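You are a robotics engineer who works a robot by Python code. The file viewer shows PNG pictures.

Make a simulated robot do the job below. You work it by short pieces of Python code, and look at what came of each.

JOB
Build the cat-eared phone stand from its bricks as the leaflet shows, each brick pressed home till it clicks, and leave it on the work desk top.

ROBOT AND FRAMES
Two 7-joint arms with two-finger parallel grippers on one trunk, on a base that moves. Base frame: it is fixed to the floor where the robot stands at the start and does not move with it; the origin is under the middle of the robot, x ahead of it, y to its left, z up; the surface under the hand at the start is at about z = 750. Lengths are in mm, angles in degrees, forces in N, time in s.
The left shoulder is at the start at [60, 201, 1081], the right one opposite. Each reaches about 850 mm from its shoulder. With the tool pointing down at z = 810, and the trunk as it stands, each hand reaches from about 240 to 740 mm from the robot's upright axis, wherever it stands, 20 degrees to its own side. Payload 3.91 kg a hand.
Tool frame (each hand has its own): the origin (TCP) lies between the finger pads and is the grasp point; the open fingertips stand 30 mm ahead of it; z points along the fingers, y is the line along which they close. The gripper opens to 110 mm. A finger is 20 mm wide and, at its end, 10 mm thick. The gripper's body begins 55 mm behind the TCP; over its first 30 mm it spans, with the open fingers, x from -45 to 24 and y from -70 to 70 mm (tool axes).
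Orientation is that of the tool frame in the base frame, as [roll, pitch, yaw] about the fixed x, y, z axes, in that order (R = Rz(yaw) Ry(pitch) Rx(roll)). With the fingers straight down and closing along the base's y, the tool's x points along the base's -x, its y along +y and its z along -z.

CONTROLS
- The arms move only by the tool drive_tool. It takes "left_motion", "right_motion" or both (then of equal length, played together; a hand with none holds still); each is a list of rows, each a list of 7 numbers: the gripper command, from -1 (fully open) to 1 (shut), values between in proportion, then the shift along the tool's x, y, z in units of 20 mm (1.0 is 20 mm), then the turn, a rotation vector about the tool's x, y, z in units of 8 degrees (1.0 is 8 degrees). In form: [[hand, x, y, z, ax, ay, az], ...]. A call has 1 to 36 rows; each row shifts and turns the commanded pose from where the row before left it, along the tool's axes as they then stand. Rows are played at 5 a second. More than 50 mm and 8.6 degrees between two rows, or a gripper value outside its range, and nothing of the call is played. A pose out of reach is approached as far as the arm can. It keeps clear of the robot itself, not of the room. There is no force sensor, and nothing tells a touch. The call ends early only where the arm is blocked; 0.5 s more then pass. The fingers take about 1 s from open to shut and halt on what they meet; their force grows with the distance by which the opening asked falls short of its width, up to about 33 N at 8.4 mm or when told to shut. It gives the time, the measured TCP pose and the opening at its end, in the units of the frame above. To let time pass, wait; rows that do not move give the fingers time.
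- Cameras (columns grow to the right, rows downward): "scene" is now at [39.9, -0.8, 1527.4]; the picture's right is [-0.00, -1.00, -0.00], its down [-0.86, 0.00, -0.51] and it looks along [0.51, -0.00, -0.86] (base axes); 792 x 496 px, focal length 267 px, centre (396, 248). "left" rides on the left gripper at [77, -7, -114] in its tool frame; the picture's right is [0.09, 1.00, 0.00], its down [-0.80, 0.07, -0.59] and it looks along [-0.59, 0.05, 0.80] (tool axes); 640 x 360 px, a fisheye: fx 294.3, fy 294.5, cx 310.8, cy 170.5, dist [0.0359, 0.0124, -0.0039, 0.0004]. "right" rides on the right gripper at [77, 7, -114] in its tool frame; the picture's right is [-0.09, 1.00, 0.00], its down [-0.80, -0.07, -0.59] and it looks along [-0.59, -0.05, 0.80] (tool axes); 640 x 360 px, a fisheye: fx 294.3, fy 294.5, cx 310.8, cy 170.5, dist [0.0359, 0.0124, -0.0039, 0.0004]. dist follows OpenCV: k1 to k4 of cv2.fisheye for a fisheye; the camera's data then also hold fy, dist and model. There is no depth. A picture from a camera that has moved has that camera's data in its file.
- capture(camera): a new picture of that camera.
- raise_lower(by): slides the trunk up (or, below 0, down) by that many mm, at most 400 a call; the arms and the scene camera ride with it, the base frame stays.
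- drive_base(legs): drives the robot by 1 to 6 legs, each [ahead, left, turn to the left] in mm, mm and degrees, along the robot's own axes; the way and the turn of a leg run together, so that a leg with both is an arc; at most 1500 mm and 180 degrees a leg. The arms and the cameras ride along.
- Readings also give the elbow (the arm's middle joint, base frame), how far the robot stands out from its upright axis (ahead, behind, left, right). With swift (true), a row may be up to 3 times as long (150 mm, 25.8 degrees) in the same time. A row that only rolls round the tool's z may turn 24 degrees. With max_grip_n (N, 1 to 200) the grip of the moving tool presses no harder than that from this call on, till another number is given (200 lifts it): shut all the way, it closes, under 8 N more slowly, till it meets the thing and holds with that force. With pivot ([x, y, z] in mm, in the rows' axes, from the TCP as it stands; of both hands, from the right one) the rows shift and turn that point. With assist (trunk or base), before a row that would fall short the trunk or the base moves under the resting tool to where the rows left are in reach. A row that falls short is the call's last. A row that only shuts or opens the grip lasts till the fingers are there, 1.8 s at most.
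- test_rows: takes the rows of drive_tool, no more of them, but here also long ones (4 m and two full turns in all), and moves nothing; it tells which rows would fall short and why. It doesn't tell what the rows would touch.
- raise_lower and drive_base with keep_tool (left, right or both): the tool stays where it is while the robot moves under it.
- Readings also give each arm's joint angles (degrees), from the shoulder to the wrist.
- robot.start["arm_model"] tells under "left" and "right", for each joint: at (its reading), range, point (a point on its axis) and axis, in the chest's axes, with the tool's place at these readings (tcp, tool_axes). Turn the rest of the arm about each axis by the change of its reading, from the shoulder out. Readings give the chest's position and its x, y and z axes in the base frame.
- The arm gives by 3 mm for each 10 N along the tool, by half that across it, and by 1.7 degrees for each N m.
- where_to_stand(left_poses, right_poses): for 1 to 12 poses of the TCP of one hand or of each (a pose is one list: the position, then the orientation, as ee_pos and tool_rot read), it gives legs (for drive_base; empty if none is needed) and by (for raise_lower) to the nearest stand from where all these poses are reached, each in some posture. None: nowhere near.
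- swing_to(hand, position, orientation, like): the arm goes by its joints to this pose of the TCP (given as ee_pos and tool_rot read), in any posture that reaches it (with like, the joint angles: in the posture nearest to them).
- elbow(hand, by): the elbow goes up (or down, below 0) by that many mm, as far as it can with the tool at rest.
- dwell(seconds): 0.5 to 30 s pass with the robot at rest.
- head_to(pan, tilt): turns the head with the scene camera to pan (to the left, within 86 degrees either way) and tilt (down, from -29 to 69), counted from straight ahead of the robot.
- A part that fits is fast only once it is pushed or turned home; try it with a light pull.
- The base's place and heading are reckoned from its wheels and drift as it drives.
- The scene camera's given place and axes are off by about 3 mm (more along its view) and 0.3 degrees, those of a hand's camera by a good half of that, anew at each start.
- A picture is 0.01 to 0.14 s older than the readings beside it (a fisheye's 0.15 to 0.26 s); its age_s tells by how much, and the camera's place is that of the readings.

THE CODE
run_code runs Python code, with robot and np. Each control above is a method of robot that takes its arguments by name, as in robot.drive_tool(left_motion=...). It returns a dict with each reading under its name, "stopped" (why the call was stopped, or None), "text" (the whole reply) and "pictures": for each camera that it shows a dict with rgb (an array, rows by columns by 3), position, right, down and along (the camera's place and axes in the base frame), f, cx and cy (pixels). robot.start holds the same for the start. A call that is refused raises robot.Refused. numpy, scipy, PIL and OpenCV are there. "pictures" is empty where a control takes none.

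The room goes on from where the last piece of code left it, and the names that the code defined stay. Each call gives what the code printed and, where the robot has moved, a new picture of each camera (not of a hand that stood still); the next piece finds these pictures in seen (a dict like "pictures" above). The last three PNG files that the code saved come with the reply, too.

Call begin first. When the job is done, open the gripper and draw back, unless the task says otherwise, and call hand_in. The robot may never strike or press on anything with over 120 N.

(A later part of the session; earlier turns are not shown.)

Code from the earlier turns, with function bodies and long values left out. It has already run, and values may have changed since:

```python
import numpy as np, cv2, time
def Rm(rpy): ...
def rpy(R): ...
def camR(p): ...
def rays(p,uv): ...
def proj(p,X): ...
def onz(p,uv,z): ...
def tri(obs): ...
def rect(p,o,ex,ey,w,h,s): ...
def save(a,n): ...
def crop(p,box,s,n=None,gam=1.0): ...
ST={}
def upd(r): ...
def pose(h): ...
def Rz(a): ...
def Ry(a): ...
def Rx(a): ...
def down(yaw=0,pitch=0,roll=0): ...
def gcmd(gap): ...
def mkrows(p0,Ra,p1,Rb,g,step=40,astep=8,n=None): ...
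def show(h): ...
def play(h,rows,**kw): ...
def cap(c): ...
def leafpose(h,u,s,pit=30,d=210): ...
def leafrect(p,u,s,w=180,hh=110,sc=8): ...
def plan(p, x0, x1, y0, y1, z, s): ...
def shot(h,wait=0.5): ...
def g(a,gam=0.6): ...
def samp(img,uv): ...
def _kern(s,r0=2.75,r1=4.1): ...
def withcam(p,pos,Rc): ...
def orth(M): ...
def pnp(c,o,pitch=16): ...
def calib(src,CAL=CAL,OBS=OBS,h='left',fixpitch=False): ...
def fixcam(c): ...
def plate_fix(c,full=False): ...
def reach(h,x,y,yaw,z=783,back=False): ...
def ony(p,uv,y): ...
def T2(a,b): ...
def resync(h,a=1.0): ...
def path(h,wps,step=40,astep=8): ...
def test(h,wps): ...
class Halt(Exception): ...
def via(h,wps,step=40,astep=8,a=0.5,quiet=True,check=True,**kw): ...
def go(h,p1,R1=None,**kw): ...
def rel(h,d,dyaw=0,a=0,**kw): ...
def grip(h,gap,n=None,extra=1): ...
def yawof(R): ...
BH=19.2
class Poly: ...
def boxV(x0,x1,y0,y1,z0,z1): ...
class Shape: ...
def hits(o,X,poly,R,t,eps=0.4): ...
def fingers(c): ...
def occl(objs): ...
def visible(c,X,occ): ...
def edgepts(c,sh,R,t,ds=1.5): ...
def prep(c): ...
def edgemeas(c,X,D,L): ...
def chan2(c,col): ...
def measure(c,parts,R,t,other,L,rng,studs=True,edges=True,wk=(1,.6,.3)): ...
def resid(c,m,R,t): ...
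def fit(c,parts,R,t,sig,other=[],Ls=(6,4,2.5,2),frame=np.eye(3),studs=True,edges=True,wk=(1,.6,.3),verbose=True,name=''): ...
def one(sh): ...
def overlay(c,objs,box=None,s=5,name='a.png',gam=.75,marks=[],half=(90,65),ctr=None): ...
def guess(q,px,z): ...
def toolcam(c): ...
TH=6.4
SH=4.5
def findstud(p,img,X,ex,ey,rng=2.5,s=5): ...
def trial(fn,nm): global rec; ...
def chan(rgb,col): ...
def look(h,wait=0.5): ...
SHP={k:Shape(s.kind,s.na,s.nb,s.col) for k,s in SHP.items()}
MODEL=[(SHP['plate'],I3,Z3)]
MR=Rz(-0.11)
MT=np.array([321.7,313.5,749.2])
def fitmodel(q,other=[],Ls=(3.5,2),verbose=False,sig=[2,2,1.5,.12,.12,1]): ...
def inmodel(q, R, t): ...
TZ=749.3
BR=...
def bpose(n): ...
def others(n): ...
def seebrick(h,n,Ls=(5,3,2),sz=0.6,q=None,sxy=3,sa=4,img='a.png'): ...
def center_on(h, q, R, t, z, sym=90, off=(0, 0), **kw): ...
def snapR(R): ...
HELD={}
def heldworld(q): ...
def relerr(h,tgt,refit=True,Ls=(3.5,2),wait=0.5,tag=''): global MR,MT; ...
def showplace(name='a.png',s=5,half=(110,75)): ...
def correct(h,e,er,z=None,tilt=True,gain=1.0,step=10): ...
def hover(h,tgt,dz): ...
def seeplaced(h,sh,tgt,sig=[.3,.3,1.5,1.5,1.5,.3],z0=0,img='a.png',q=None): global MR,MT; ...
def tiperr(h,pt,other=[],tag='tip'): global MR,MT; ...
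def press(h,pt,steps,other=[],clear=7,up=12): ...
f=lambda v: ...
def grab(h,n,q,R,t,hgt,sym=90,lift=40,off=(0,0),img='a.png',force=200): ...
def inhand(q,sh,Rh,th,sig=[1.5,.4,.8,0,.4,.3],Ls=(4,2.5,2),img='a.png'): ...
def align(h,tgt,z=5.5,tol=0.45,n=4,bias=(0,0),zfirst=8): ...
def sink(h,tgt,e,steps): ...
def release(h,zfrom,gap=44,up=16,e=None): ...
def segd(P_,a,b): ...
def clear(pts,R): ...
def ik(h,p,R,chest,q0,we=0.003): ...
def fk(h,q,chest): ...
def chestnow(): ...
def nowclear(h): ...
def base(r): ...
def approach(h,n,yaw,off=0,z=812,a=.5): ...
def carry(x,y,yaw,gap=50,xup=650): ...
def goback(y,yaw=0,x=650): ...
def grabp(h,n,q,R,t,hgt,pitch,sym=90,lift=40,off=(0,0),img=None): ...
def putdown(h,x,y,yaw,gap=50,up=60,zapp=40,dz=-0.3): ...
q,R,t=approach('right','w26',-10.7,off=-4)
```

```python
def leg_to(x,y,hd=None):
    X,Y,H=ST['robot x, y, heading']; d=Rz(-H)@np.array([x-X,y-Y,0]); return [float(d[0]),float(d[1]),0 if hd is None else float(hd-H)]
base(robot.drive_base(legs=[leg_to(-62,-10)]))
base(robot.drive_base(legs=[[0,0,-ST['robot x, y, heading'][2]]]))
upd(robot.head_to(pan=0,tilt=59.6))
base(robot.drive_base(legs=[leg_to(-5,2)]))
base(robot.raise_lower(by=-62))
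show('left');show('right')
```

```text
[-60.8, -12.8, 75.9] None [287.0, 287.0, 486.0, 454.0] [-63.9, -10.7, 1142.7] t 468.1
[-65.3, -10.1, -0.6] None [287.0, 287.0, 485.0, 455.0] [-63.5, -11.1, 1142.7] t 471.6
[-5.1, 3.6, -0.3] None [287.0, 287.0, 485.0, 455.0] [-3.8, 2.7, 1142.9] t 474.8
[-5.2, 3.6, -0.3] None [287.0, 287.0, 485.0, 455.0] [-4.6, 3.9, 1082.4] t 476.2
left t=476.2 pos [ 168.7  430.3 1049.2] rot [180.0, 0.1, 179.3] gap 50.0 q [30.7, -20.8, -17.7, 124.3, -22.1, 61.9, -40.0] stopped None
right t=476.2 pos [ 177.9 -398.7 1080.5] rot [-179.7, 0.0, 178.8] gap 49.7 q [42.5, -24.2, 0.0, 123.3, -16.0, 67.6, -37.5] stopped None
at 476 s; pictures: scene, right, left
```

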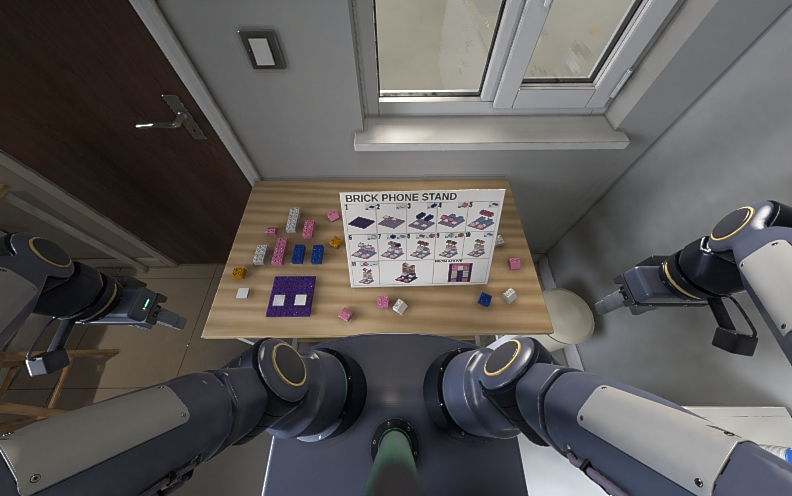

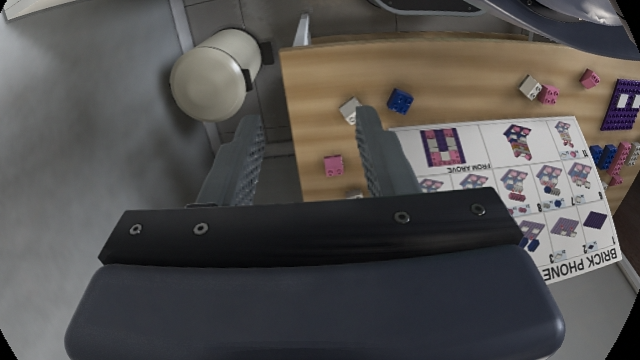

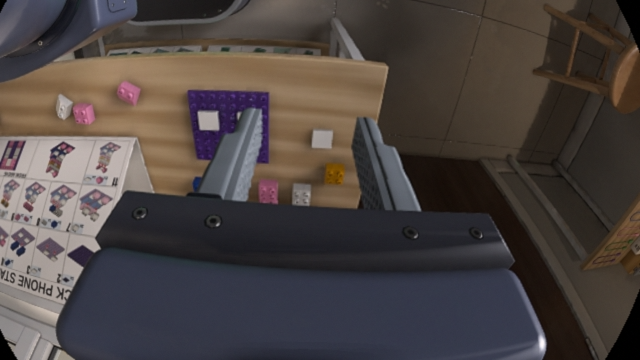

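```python
via('left',[([260,400,1000],down(0)),([390,315,870],down(0))])
q=look('left'); R,t,inf=fit(q,MODEL,MR,MT,[6,6,2,.2,.2,2],Ls=(10,6,3,2),studs=False); print(t,rpy(R)); MT=np.array([t[0],t[1],TZ]); MR=Rz(rpy(R)[2])
for n in('b24a','b24b','p26','w24','g2'): BR[n][2]-=2
seebrick('left','b24a',q=q,img=None,Ls=(7,4,2))
q,R,t=approach('left','b24a',0)
grab('left','b24a',q,R,t,7,sym=180)
print(rpy(down(0)@HELD['left'][1]))
```

```text
fit d [ 0.98  0.45 -0.36  0.01 -0.    0.03] edges 80 med 0.06 inl 1.00 studs 0 med 0.00
[321.74 313.22 748.94] [ 0.01 -0.   -0.12]
b24a fit d [ 0.47 -0.26  0.23  0.    0.   -0.07] edges 127 med 0.20 inl 0.82 studs 6 med 0.09
  in tool: [-71.98  -0.61 118.87] yaw -0.6 tool yaw -0.21 world [461.74 313.97 749.53]
b24a fit d [-0.11 -0.46  0.77  0.    0.   -0.1 ] edges 153 med 0.23 inl 0.80 studs 8 med 0.11
  in tool: [ 0.91  0.99 62.71] yaw -0.71 tool yaw -0.25 world [461.63 313.51 750.07]
b24a fit d [-0.64  0.81  0.78  0.    0.   -0.07] edges 142 med 0.25 inl 0.72 studs 8 med 0.11
  in tool: [-0.25 -0.5  36.57] yaw -0.77 tool yaw -0.22 world [460.99 314.32 750.08]
gap 30.2
held fit d [-0.14  0.09  0.02  0.   -0.51  0.31] edges 92 med 0.23 inl 0.80 studs 8 med 0.14
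  held at [-0.39  0.09 36.59] rot [ 0.   -0.51  0.31]
[ 0.   -0.51 -0.31]
at 486 s; pictures: scene, left, a.png
```

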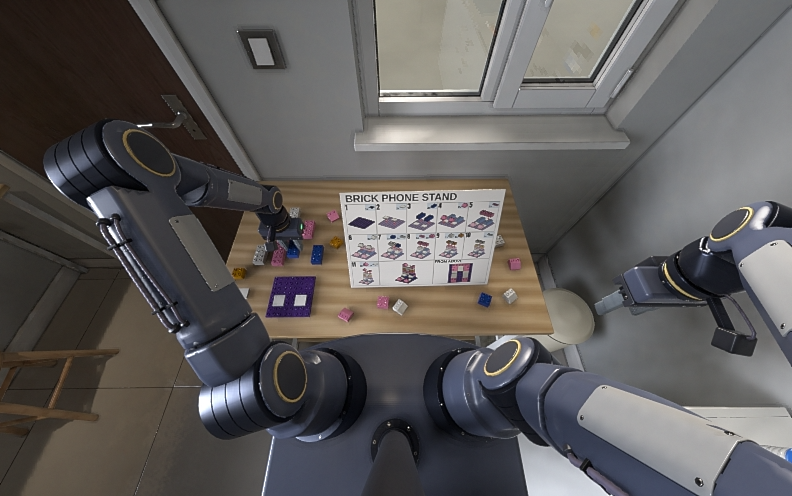

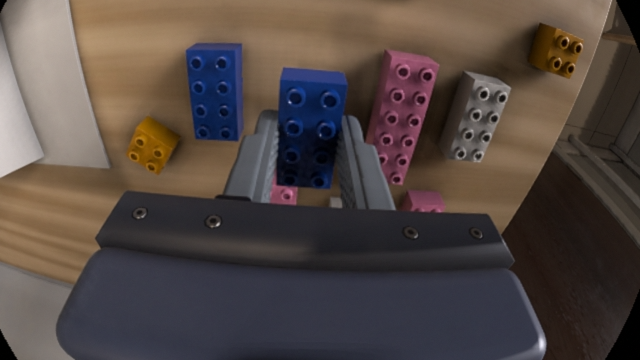

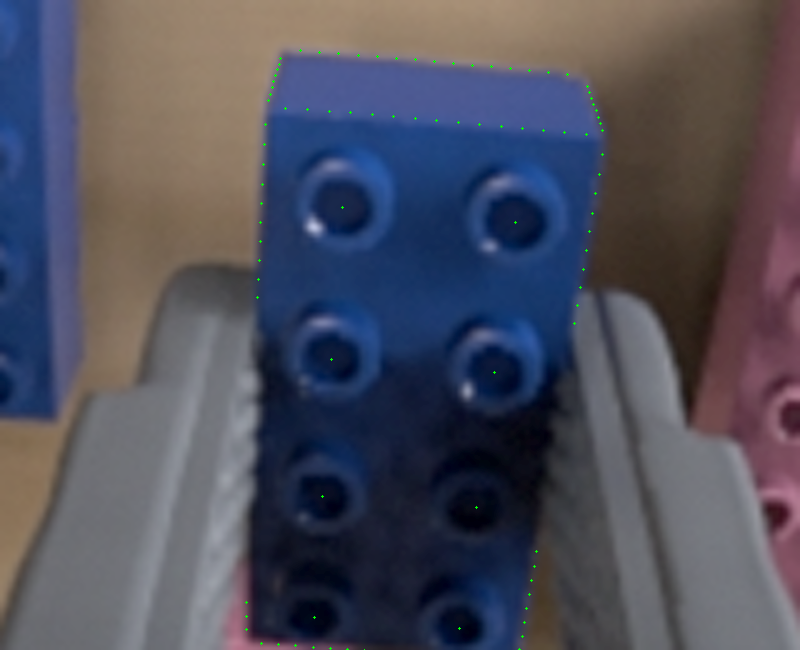

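```python
def reheld(h='left',img=None):
    sh,Rh,th=HELD[h]; q=look(h); Rh,th=inhand(q,sh,np.round(Rh),th,sig=[1.5,.4,.8,0,.08,.3],img=img); HELD[h]=(sh,Rh,th)
def bring(tgt,wps=[],dz=14,high=45):
    p1,R1=hover('left',tgt,dz); via('left',wps+[(p1+[0,0,high],R1)]); via('left',[(p1,R1)],step=20); print('q',ST['left_joint angles'])
reheld()
tgt=(Rz(0),np.array([32.,32,TH]))
bring(tgt,[([440,315,850],down(0))])
e,er=align('left',tgt,z=7.6,zfirst=9.5,bias=(.6,0))
e,er=sink('left',tgt,e,[5,3,1,-1])
showplace()
```

```text
held fit d [ 0.33 -0.   -0.23  0.   -0.03  0.33] edges 92 med 0.33 inl 0.63 studs 8 med 0.14
  held at [-0.05  0.09 36.36] rot [ 0.   -0.03  0.33]
q [19.1, 38.1, -11.4, 118.3, -36.5, 17.9, 7.6]
hover err [ 1.29 -1.34 12.95] rot [ 0.04 -0.15  0.07] | over -0.1 slip [-0.23 -0.05  0.12] -0.3 | st 26 0.07 ed 0.32 M [320.71 313.74] -0.09
near  err [1.1  0.96 9.35] rot [ 0.03 -0.16  0.08] | over -0.6 slip [-0.12 -0.09 -0.03] -0.3 | st 24 0.09 ed 0.30 M [321.08 314.05] -0.11
align err [0.44 0.19 7.97] rot [ 0.03 -0.16  0.05] | over 0.4 slip [-0.16 -0.09  0.05] -0.3 | st 24 0.08 ed 0.33 M [320.7  313.65] -0.10
 cmd  5.0 err [0.61 0.28 5.39] rot [ 0.   -0.16  0.07] | over 0.7 slip [-0.01 -0.1  -0.13] -0.2 | st 24 0.09 ed 0.35 M [320.93 314.64] -0.12
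 cmd  3.0 err [ 0.01 -0.01  3.42] rot [-0.02 -0.1  -0.1 ] | over 1.5 slip [-0.13 -0.08 -0.02] -0.3 | st 24 0.06 ed 0.36 M [320.87 314.  ] -0.05
 cmd  1.0 err [-0.01 -0.01  3.25] rot [ 0.03 -0.21 -0.09] | over 3.3 slip [-0.07 -0.1  -0.02] -0.2 | st 24 0.08 ed 0.35 M [320.91 313.95] -0.05
 cmd -1.0 err [-0.   -0.02  3.16] rot [ 0.08 -0.21 -0.1 ] | over 5.2 slip [-0.11 -0.08 -0.02] -0.2 | st 24 0.07 ed 0.35 M [320.92 314.03] -0.04
at 495 s; pictures: scene, left, a.png
```

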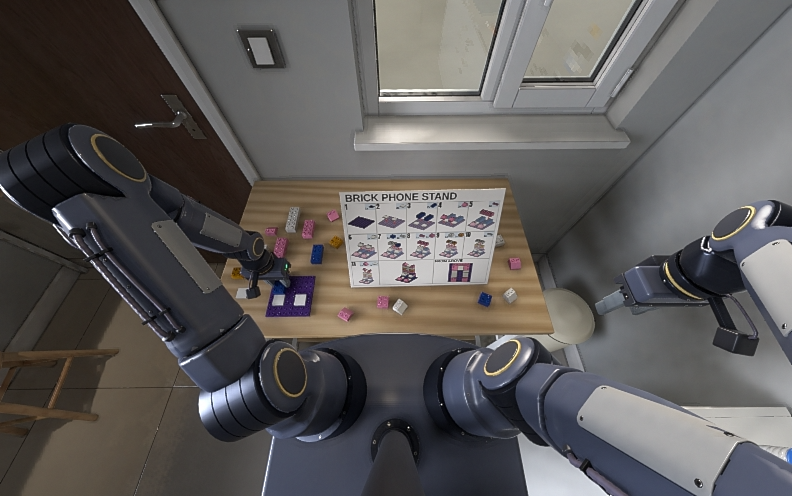

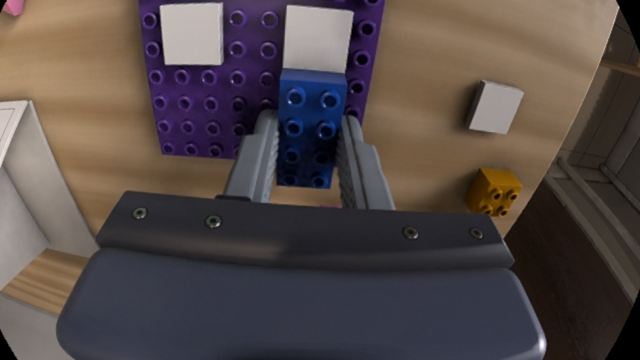

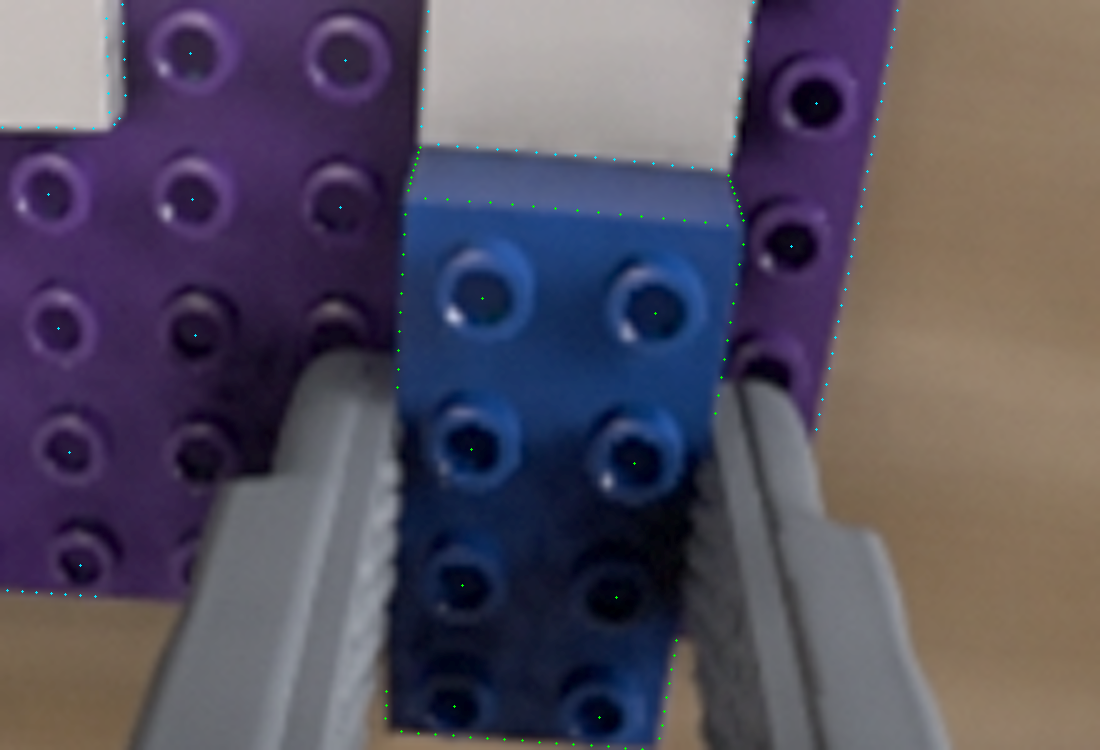

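```python
def sinkmore(h,tgt,steps):
    z=sink.z
    for s in steps:
        rel(h,[0,0,s-z],step=2.5); z=s; sink.z=z; e,er=relerr(h,tgt,tag=' cmd %4.1f'%s)
    return e,er
e,er=sinkmore('left',tgt,[-3,-5,-7,-9,-11,-13])
e,er=sinkmore('left',tgt,[-1])
```

```text
cmd -3.0 err [-0.01 -0.01  3.  ] rot [ 0.12 -0.23 -0.09] | over 7.2 slip [-0.05 -0.08 -0.07] -0.2 | st 24 0.07 ed 0.35 M [321.75 314.13] -0.08
 cmd -5.0 err [0.   0.01 2.73] rot [ 0.17 -0.3  -0.09] | over 8.1 slip [-0.07 -0.1  -0.1 ] -0.3 | st 24 0.06 ed 0.34 M [321.74 313.8 ] -0.13
 cmd -7.0 err [ 0.07 -0.    0.12] rot [ 0.09 -0.35 -0.14] | over 6.8 slip [ 0.01 -0.08 -0.09] -0.1 | st 24 0.09 ed 0.31 M [322.11 313.48] -0.02
 cmd -9.0 err [ 0.05 -0.    0.14] rot [ 0.09 -0.34 -0.14] | over 8.8 slip [-0.01 -0.07 -0.1 ] -0.1 | st 24 0.11 ed 0.31 M [322.12 313.46] -0.02
 cmd -11.0 err [ 0.13 -0.01 -0.19] rot [ 0.13 -0.32 -0.15] | over 10.4 slip [ 0.03 -0.05 -0.16] 0.2 | st 24 0.08 ed 0.34 M [322.19 313.45] -0.01
 cmd -13.0 err [ 0.13  0.01 -0.24] rot [ 0.15 -0.37 -0.15] | over 12.4 slip [-0.01 -0.03 -0.19] 0.2 | st 24 0.09 ed 0.34 M [322.24 313.43] -0.02
 cmd -1.0 err [ 0.11  0.02 -0.17] rot [ 0.18 -0.32 -0.14] | over 0.7 slip [ 0.04 -0.04 -0.21] 0.2 | st 24 0.06 ed 0.34 M [321.62 313.97] 0.15
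at 503 s; pictures: scene, left
```

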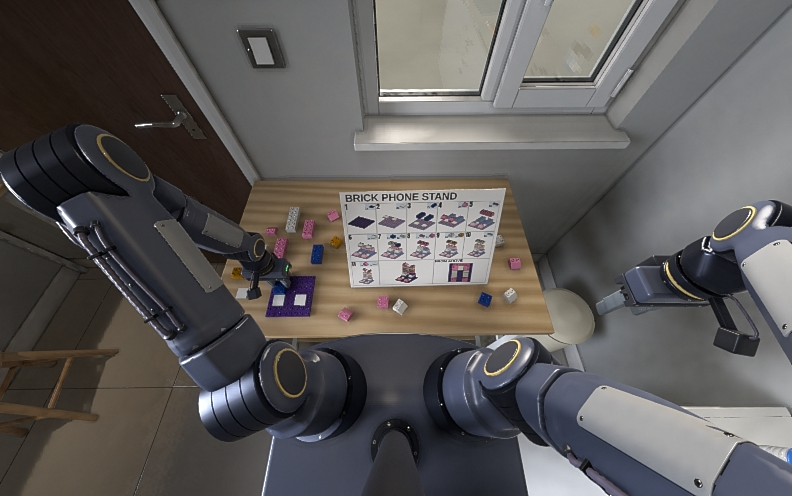

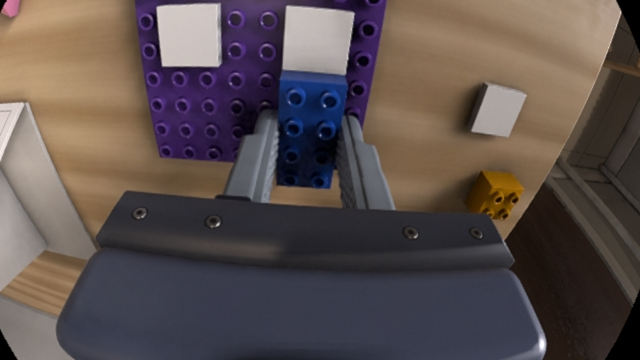

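```python
def finish(tgt,e,gap=44,up=30,img=None):
    sh=HELD['left'][0]; release('left',sink.z,gap=gap,up=up,e=e)
    seeplaced('left',sh,tgt,img=img); MODEL.append((sh,tgt[0],tgt[1])); grip('left',50)
def grabL(n,yaw,hgt=7,wps=[],sym=180,off=0,img=None,Ls=(7,4,2)):
    sh,R,t=bpose(n); via('left',wps+[([t[0],t[1],850],down(yaw))])
    seebrick('left',n,img=None,Ls=Ls)
    yaw=yaw+(BR[n][3]-yaw+45)%90-45
    q,R,t=approach('left',n,yaw,off=off)
    grab('left',n,q,R,t,hgt,sym=90,off=(off,0),img=None); reheld(img=img)
def tg(a,x,y,layer): return (Rz(a),np.array([x,y,TH+layer*BH],float))
finish(tgt,e)
grabL('b24b',0,wps=[([360,330,860],down(0))])
tgt=tg(0,32,-32,0)
bring(tgt,[([440,260,850],down(0))])
e,er=align('left',tgt,z=7.6,zfirst=9.5,bias=(.5,0))
e,er=sink('left',tgt,e,[5,2,-2])
```

```text
placed err [-0.12 -0.1   0.33] rot [-0.18 -0.1  -0.1 ] ed 130 0.22 st 8 0.05 M [321.42 313.83 749.6 ] 0.09
b24b fit d [ 0.81  0.36 -0.03  0.    0.   -0.05] edges 153 med 0.24 inl 0.94 studs 8 med 0.07
  in tool: [ -0.47   0.24 100.37] yaw -0.12 tool yaw -0.22 world [460.23 253.01 749.27]
b24b fit d [-0.46 -1.01 -0.27  0.    0.   -0.05] edges 153 med 0.32 inl 0.82 studs 8 med 0.12
  in tool: [ 1.09 -1.61 63.8 ] yaw -0.16 tool yaw -0.18 world [459.77 252.   749.03]
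b24b fit d [ 0.12  1.21 -0.52  0.    0.    0.  ] edges 142 med 0.23 inl 0.92 studs 8 med 0.08
  in tool: [-0.95 -0.47 37.19] yaw -0.16 tool yaw -0.15 world [459.9  253.22 748.78]
gap 30.5
held fit d [-0.09  0.06  0.38  0.   -0.63  0.2 ] edges 96 med 0.30 inl 0.79 studs 8 med 0.18
  held at [-1.05  0.06 37.58] rot [ 0.   -0.63  0.2 ]
held fit d [ 0.45  0.   -0.28  0.   -0.03  0.25] edges 96 med 0.66 inl 0.43 studs 8 med 0.15
  held at [-0.6   0.07 37.3 ] rot [ 0.   -0.03  0.25]
q [5.7, 41.0, -15.5, 122.7, -39.3, 14.6, 21.9]
hover err [ 0.02  0.21 12.22] rot [ 0.2   0.07 -0.06] | over -0.4 slip [-0.11 -0.08 -0.14] -0.4 | st 22 0.05 ed 0.27 M [321.28 314.19] 0.09
near  err [0.54 0.82 9.89] rot [-0.33 -0.28  0.41] | over 0.3 slip [-0.09 -0.06 -0.07] -0.3 | st 21 0.06 ed 0.25 M [321.55 313.41] 0.12
align err [ 1.28 -0.17  7.16] rot [-0.29 -0.13 -0.07] | over -0.5 slip [-0.07 -0.05 -0.03] -0.2 | st 20 0.04 ed 0.25 M [320.63 314.31] 0.12
align err [ 1.32 -0.16  7.13] rot [-0.29 -0.12 -0.06] | over -0.9 slip [-0.07 -0.03 -0.06] -0.2 | st 20 0.07 ed 0.25 M [320.65 314.26] 0.11
align err [0.09 0.86 8.65] rot [-0.31 -0.16 -0.07] | over -0.1 slip [ 0.03 -0.04 -0.14] -0.1 | st 20 0.06 ed 0.23 M [321.92 313.55] 0.05
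align err [ 0.52 -0.08  7.29] rot [-0.35 -0.09 -0.06] | over -0.4 slip [-0.03 -0.04 -0.12] -0.2 | st 21 0.06 ed 0.26 M [321.13 314.13] 0.10
 cmd  5.0 err [ 0.33 -0.04  5.72] rot [-0.35 -0.15 -0.07] | over 0.0 slip [ 0.15 -0.05 -0.24] 0.0 | st 22 0.08 ed 0.24 M [322.11 313.97] 0.09
 cmd  2.0 err [-0.06  0.02  3.66] rot [-0.34 -0.18 -0.1 ] | over 1.7 slip [-0.06 -0.03 -0.07] -0.2 | st 22 0.07 ed 0.26 M [321.67 313.33] 0.15
 cmd -2.0 err [-0.06 -0.01  3.24] rot [-0.27 -0.3  -0.12] | over 4.9 slip [ 0.01 -0.02 -0.11] -0.1 | st 22 0.05 ed 0.24 M [321.43 313.28] 0.07
at 526 s; pictures: scene, left
```

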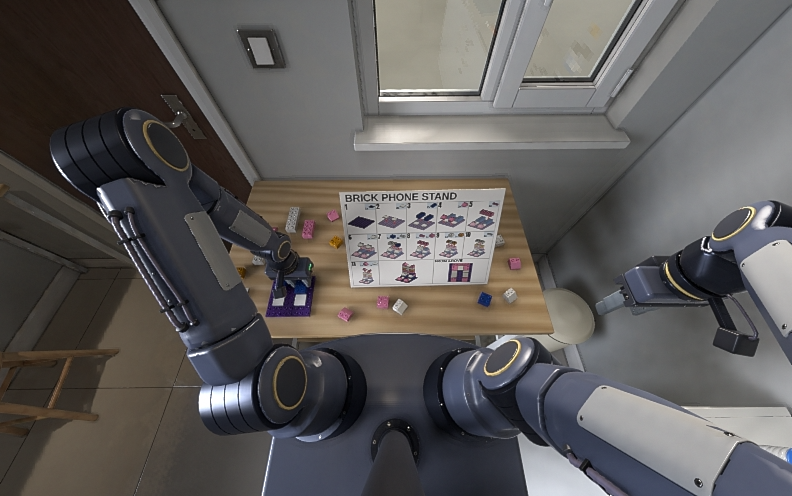

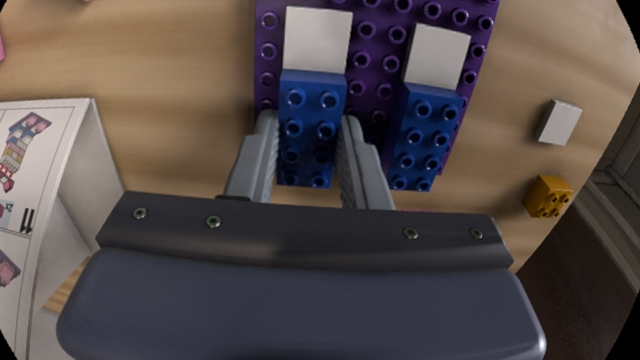

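```python
e,er=sinkmore('left',tgt,[-6,-9,-12,-1])
assert abs(e[2])<0.7
finish(tgt,e)
via('left',[([340,260,860],down(0)),([300,160,860],down(0))])
q=look('left'); print(onz(q,[(300,60)],770)); crop(q,(220,0,420,140),5,'a.png')
```

```text
cmd -6.0 err [-0.03  0.01  0.37] rot [-0.22 -0.33 -0.08] | over 6.0 slip [ 0.12 -0.02 -0.22] -0.0 | st 22 0.07 ed 0.24 M [321.91 313.39] 0.04
 cmd -9.0 err [-0.04  0.02  0.23] rot [-0.05 -0.22 -0.09] | over 8.2 slip [ 0.05 -0.01 -0.17] -0.1 | st 22 0.07 ed 0.23 M [322.01 313.75] 0.16
 cmd -12.0 err [ 0.03 -0.02 -0.04] rot [-0.05 -0.26 -0.09] | over 10.9 slip [ 0.07 -0.02 -0.23] 0.2 | st 22 0.08 ed 0.24 M [321.92 313.7 ] 0.16
 cmd -1.0 err [-0.01 -0.04 -0.02] rot [-0.11 -0.21 -0.11] | over 1.1 slip [ 0.04 -0.04 -0.2 ] 0.2 | st 22 0.06 ed 0.24 M [321.11 313.34] 0.14
placed err [-0.16 -0.05  0.27] rot [-0.19 -0.04 -0.07] ed 130 0.24 st 8 0.04 M [321.79 313.95 749.95] 0.19
[278.94 153.79 770.  ]
at 536 s; pictures: scene, left, a.png
```

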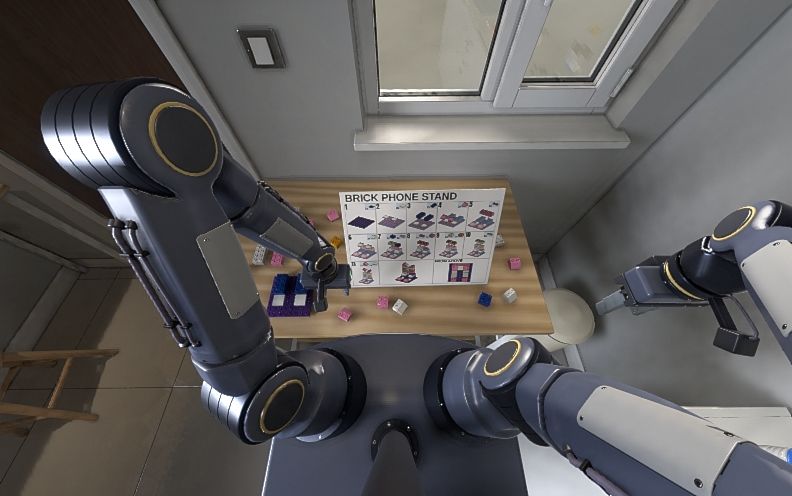

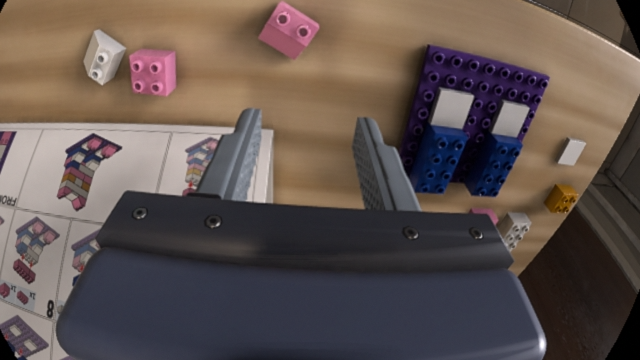

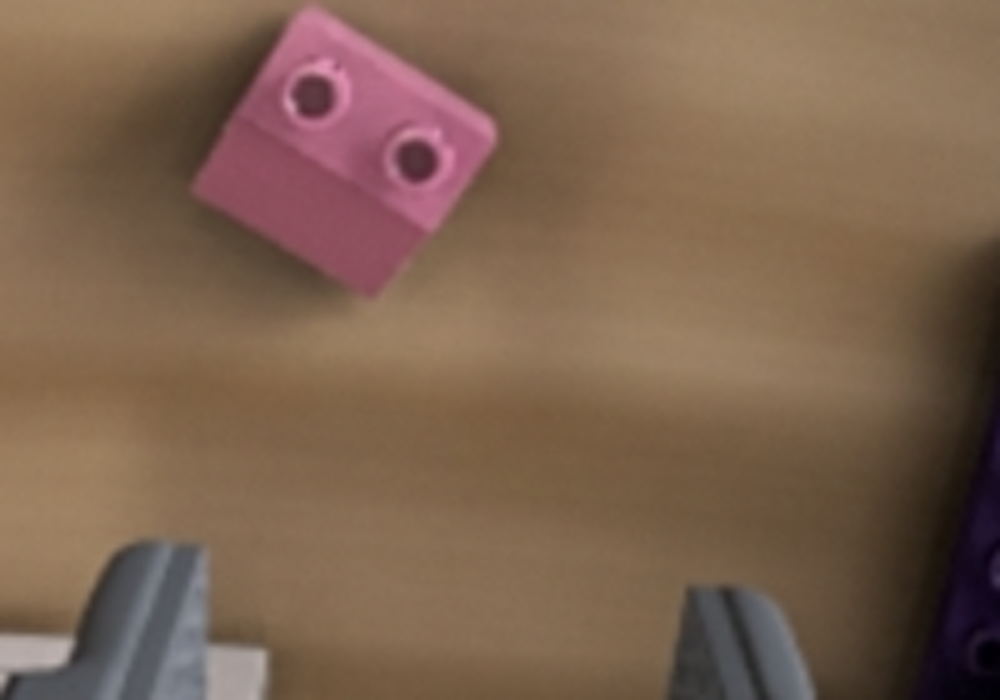

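```python
m=onz(q,np.array([(315,97),(417,160)])/5+[220,0],773); d=m[1]-m[0]; a=np.degrees(np.arctan2(d[1],d[0]))+90; c_=m.mean(0)-Rz(a)@[8,0,0]
BR['ps1']=['pslope',c_[0],c_[1],a]; seebrick('left','ps1',q=q,img=None); seebrick('left','p22',q=q,img=None); seebrick('left','ws1',q=q,img=None)
BR['ps4'][2]-=2
grabL('ps4',34,hgt=6.5,wps=[([350,280,870],down(0)),([560,290,870],down(20))],off=2,img='a.png'); nowclear('left')
print(rpy(down(0)@HELD['left'][1]))
```

```text
ps1 fit d [-0.28 -0.65  0.1   0.    0.   -1.02] edges 127 med 0.17 inl 0.90 studs 2 med 0.13
  in tool: [ 38.72 -18.11 109.66] yaw 150.82 tool yaw 0.26 world [261.49 143.12 749.4 ]
p22 fit d [-0.17 -0.58 -0.14  0.    0.    0.39] edges 132 med 0.29 inl 0.80 studs 4 med 0.09
  in tool: [   5.77 -125.35  110.37] yaw 85.39 tool yaw 0.26 world [294.93  36.02 749.16]
ws1 fit d [ 0.01 -0.11  0.05  0.    0.   -0.54] edges 151 med 0.29 inl 0.84 studs 2 med 0.11
  in tool: [  20.72 -176.02  110.36] yaw 54.36 tool yaw 0.26 world [280.21 -14.71 749.35]
ps4 fit d [ 0.25 -3.7   0.03  0.    0.    0.15] edges 104 med 0.26 inl 0.86 studs 2 med 0.05
  in tool: [  4.81  -1.83 101.98] yaw 34.43 tool yaw 34.15 world [616.88 217.37 749.33]
ps4 fit d [-0.09 -0.27 -0.02  0.    0.   -0.31] edges 113 med 0.29 inl 0.82 studs 2 med 0.14
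  in tool: [ 2.19  2.13 63.31] yaw 34.12 tool yaw 34.09 world [616.79 217.1  749.28]
ps4 fit d [0.32 1.38 0.14 0.   0.   0.37] edges 115 med 0.37 inl 0.75 studs 2 med 0.08
  in tool: [ 1.1  -0.37 37.2 ] yaw 34.5 tool yaw 34.03 world [617.11 218.48 749.44]
gap 30.6
held fit d [-0.45 -0.03  0.26  0.   -0.06  0.02] edges 81 med 0.21 inl 0.83 studs 2 med 0.07
  held at [ 0.65 -0.03 37.46] rot [ 0.   -0.06  0.02]
held fit d [-0.08  0.02  0.11  0.   -0.    0.  ] edges 81 med 0.18 inl 0.84 studs 2 med 0.03
  held at [ 0.57 -0.02 37.57] rot [ 0. -0.  0.]
 clear {'upper': 266, 'fore': 123, 'hand': 143, 'cam': 91, 'sill': 153} elbow [ 365.  251. 1216.] q [0, 65, -7, 61, -17, 54, 42] fk err [-0.9  0.5  2. ]
[ 0. -0. -0.]
at 546 s; pictures: scene, left, a.png
```

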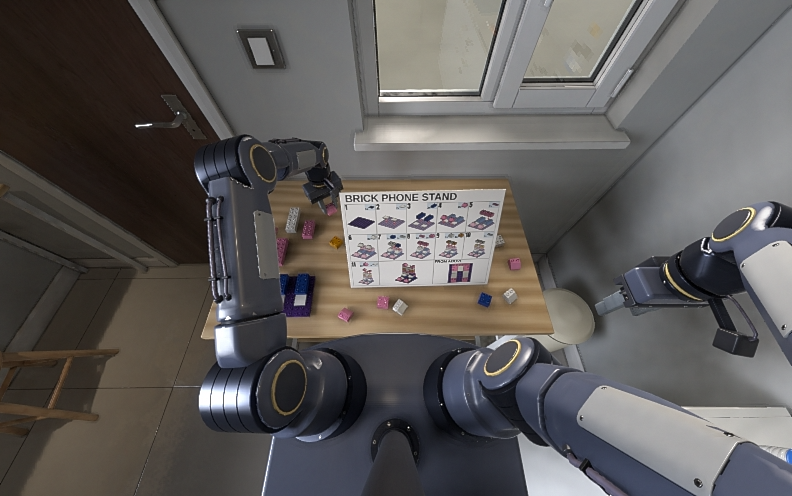

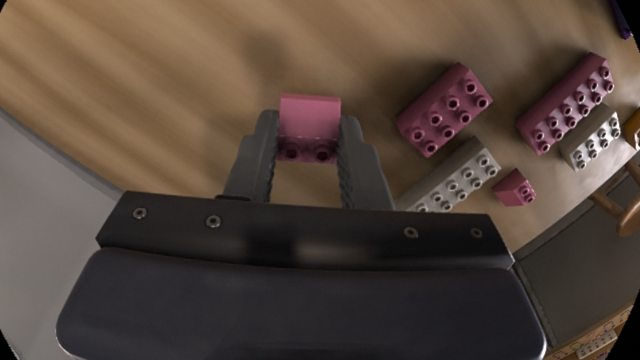

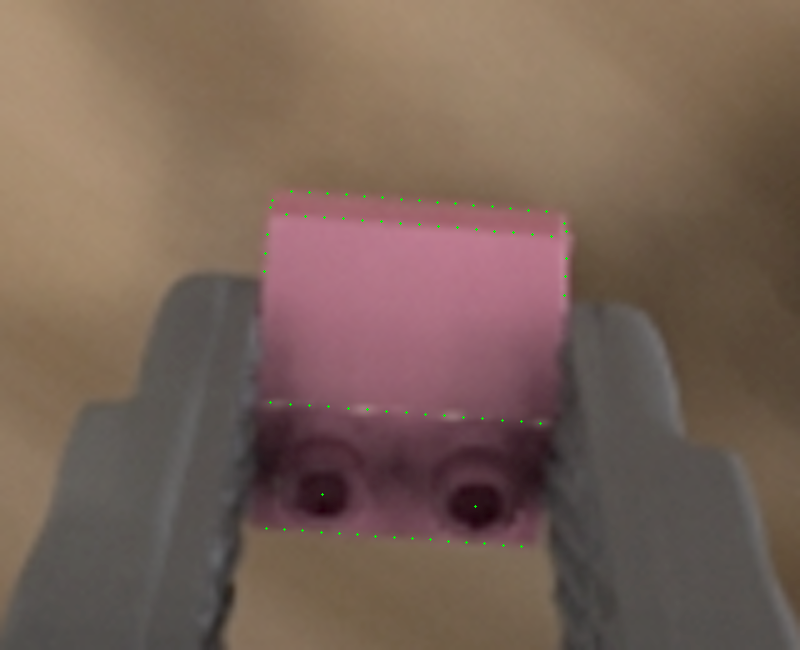

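```python
tgt=tg(0,-48,-32,0)
bring(tgt,[([600,250,860],down(25)),([450,310,860],down(0))],high=50)
e,er=align('left',tgt,z=7.6,zfirst=9.5,bias=(-.45,0))
e,er=sink('left',tgt,e,[5,2.5,0])
showplace()
```

```text
q [-3.6, 41.0, -31.7, 137.3, -46.0, -1.6, 26.7]
hover err [-0.56  0.71 14.95] rot [ 0.34  0.04 -0.16] | over 0.6 slip [0.12 0.06 0.05] 0.2 | st 11 0.08 ed 0.33 M [321.91 314.45] 0.27
near  err [-0.99  0.73  9.38] rot [-0.18  0.14 -0.25] | over 0.7 slip [0.11 0.02 0.06] 0.2 | st 9 0.07 ed 0.35 M [321.8 313.4] 0.34
align err [-0.71 -0.38  7.29] rot [-0.16  0.11 -0.18] | over 0.0 slip [0.09 0.03 0.08] 0.2 | st 9 0.10 ed 0.36 M [321.37 314.05] 0.28
 cmd  5.0 err [-0.7  -0.64  5.28] rot [-0.25  0.11 -0.1 ] | over 0.4 slip [0.04 0.04 0.13] 0.1 | st 9 0.06 ed 0.47 M [321.68 313.87] 0.20
 cmd  2.5 err [ 0.54 -0.03  3.2 ] rot [-0.2   0.08 -0.13] | over -0.1 slip [0.07 0.01 0.09] 0.2 | st 9 0.03 ed 0.41 M [320.31 312.59] 0.26
 cmd  0.0 err [0.6  0.02 2.4 ] rot [-0.18  0.17 -0.15] | over 1.2 slip [0.05 0.03 0.11] 0.2 | st 9 0.06 ed 0.42 M [320.71 313.14] 0.27
at 556 s; pictures: scene, left, a.png
```

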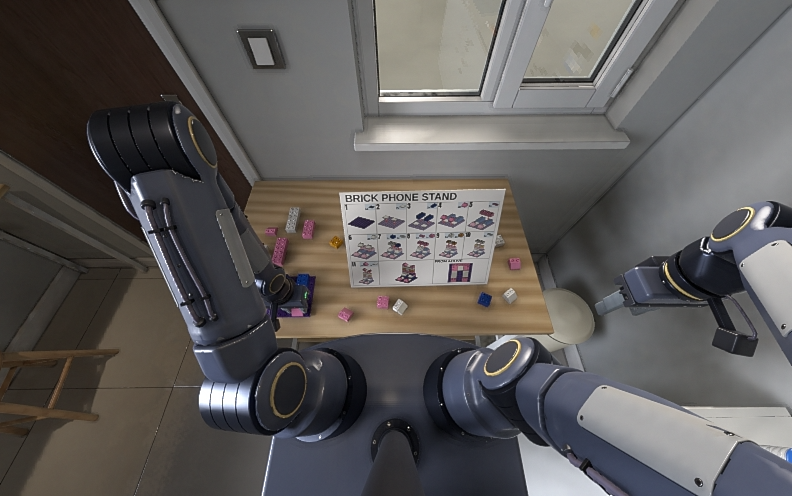

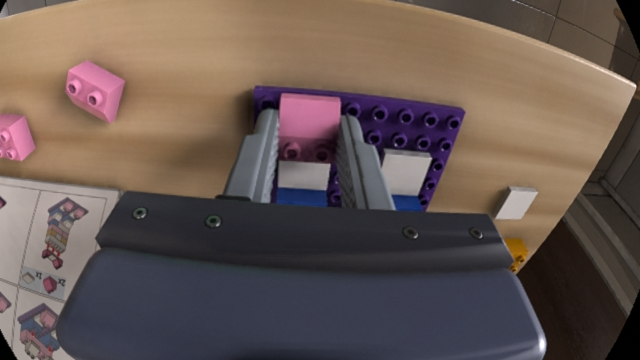

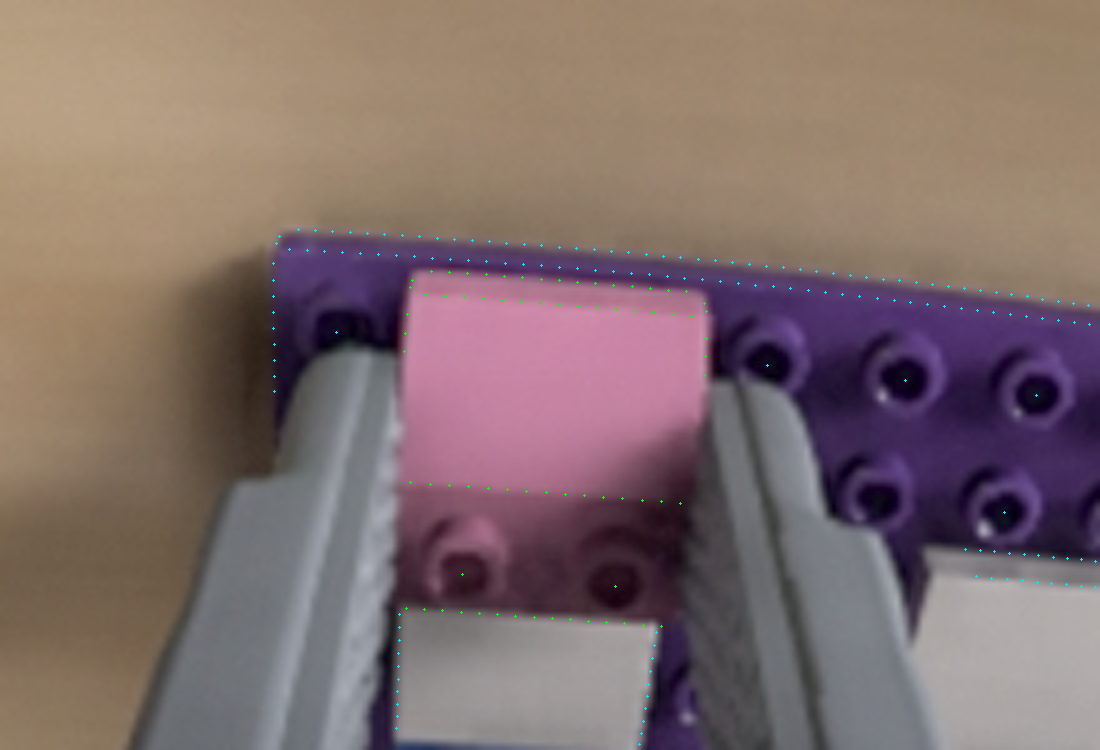

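```python
e,er=sinkmore('left',tgt,[-2.5,-5,-8,-1])
zz=sink.z; sh=HELD['left'][0]
finish(tgt,e,up=30)
grip('left',0); press('left',[-40,-32,TH+BH+SH],[-1,-6,-1.5],up=25); grip('left',50)
go('left',[340,340,900],down(0))
BR['ps2']=['pslope',416,-383,0]; BR['w22']=['w22',500,-349,-15]
via('right',[([300,-390,980],down(0)),([400,-385,870],down(0))],quiet=False); nowclear('right')
q=look('right'); crop(q,(220,0,420,200),4,'a.png')
```

```text
cmd -2.5 err [ 0.61 -0.03  0.96] rot [-0.16  0.13 -0.12] | over 3.5 slip [0.02 0.03 0.14] 0.1 | st 9 0.05 ed 0.51 M [321.92 312.25] 0.23
 cmd -5.0 err [ 0.51 -0.05 -0.64] rot [-0.04  0.08 -0.2 ] | over 4.8 slip [0.05 0.04 0.08] 0.1 | st 9 0.05 ed 0.40 M [321.15 313.23] 0.22
 cmd -8.0 err [ 0.58 -0.05 -0.69] rot [-0.04  0.08 -0.16] | over 7.8 slip [0.05 0.02 0.07] 0.2 | st 9 0.05 ed 0.43 M [321.07 313.2 ] 0.18
 cmd -1.0 err [ 0.66 -0.03 -0.69] rot [-0.1   0.01 -0.13] | over 0.1 slip [0.04 0.05 0.08] 0.1 | st 9 0.05 ed 0.46 M [321.98 313.68] 0.20
placed err [ 0.01 -0.    0.33] rot [-0.1  -0.18 -0.  ] ed 116 0.28 st 2 0.10 M [321.21 312.92 749.98] 0.15
tip [-0.46 -0.24  5.78] | over -0.6 | st 15 0.08 M [320.78 312.99] 0.15
  cmd -1 [ 0.52 -0.34 -0.18] | over -0.1 | st 15 0.07 M [320.77 312.34] 0.19
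  cmd -6 [ 0.5  -0.33 -0.28] | over 5.1 | st 15 0.07 M [321.04 313.02] 0.28
  cmd -2 [ 0.5  -0.36 -0.22] | over 0.6 | st 15 0.08 M [321.18 312.15] 0.14
right t=576.5 pos [ 400.  -384.4  871.7] rot [-179.6, 0.2, 179.8] gap 49.7 q [31.4, 31.5, 6.6, 106.1, -35.8, 38.8, 1.1] stopped None
 clear {'upper': 416, 'fore': 154, 'hand': 98, 'cam': 171, 'sill': 371} elbow [ 202. -386. 1320.] q [31, 32, 7, 106, -36, 39, 1] fk err [-0.9 -0.6  1.2]
at 577 s; pictures: scene, right, left, a.png
```

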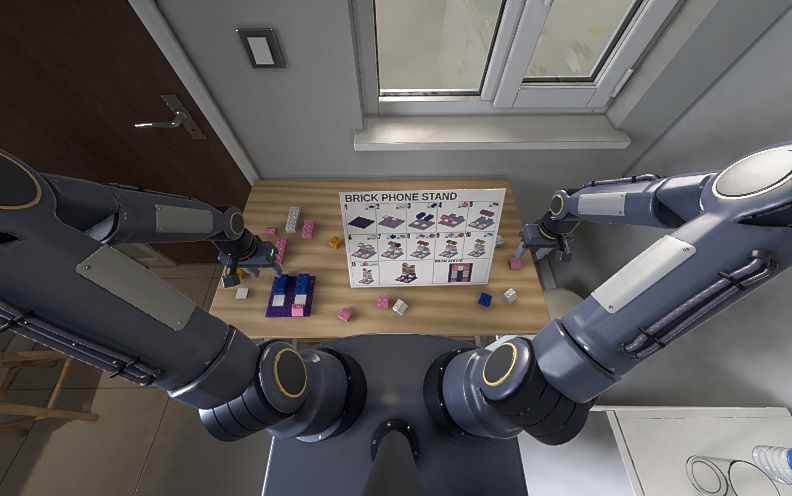

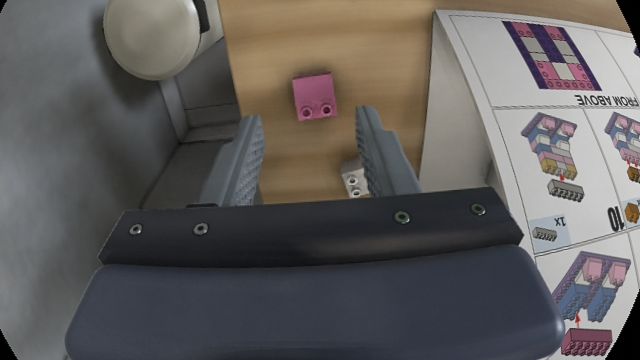

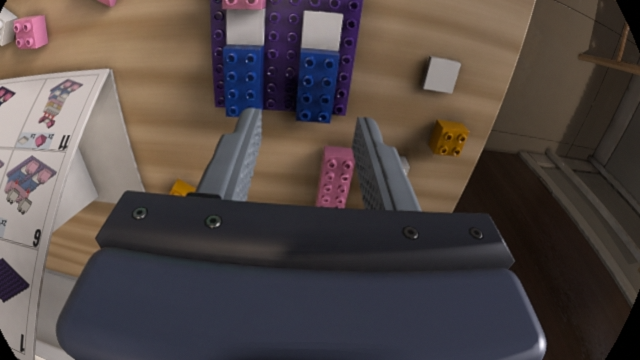

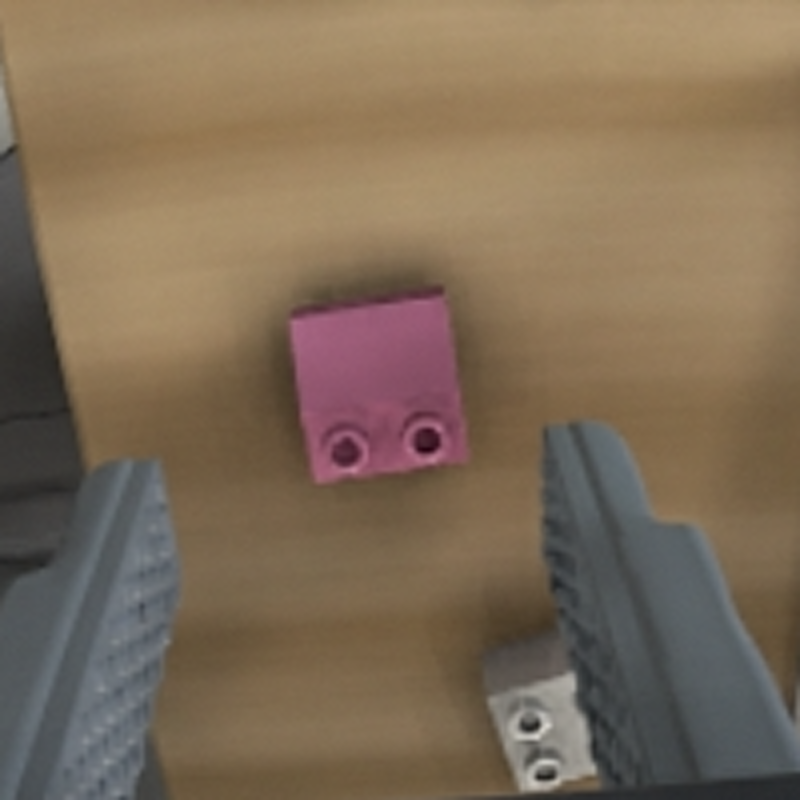

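```python
def fromstuds(n,q,px,kind,sl=None):
    m=onz(q,np.array(px,float),TZ+BH+SH); d=m[1]-m[0]; a=np.degrees(np.arctan2(d[1],d[0])); c_=m.mean(0)
    if sl is not None:
        a+=90
        if abs((a-sl+180)%360-180)>90: a+=180
        a=(a+180)%360-180; c_=c_-Rz(a)@[8,0,0]
    BR[n]=[kind,c_[0],c_[1],a]; return seebrick(q['hand'],n,q=q,img=None)
fromstuds('ps2',q,[(306.3,112.5),(326.7,109.7)],'pslope',sl=0)
ya=BR['ps2'][3]
q,R,t=approach('right','ps2',ya,off=2)
grab('right','ps2',q,R,t,5,off=(2,0),img=None)
via('right',[([400,-385,860],down(0)),([300,-340,860],down(0)),([296,-150,850],down(0))])
putdown('right',296,-88,0); seebrick('right','ps2',img=None)
via('right',[([300,-200,860],down(0)),([315,-340,860],down(0))])
q=look('right'); crop(q,(220,0,420,200),4,'a.png')
```

```text
ps2 fit d [ 0.05 -0.4   0.13  0.    0.    0.55] edges 94 med 0.12 inl 0.96 studs 2 med 0.13
  in tool: [-16.1    2.89 122.25] yaw 3.99 tool yaw -0.24 world [ 417.19 -383.02  749.43]
ps2 fit d [-0.46  0.84 -0.04  0.    0.   -0.37] edges 104 med 0.18 inl 0.95 studs 2 med 0.05
  in tool: [ 1.22  0.19 64.  ] yaw 3.62 tool yaw 3.81 world [ 416.73 -382.17  749.26]
ps2 fit d [ 0.97 -0.34  0.16  0.    0.    0.06] edges 104 med 0.16 inl 0.97 studs 2 med 0.05
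  in tool: [ 2.42 -1.49 35.36] yaw 3.68 tool yaw 3.77 world [ 417.7  -382.51  749.46]
gap 30.5
held fit d [-0.22  0.03  0.21  0.   -0.14 -0.06] edges 63 med 0.17 inl 0.83 studs 2 med 0.01
  held at [ 2.2   0.03 35.57] rot [ 0.   -0.14 -0.06]
ps2 fit d [0.29 2.39 0.16 0.   0.   0.08] edges 111 med 0.26 inl 0.81 studs 2 med 0.06
  in tool: [ 1.7   3.54 96.39] yaw 0.14 tool yaw 0.03 world [296.29 -85.61 749.46]
at 593 s; pictures: scene, right, a.png
```

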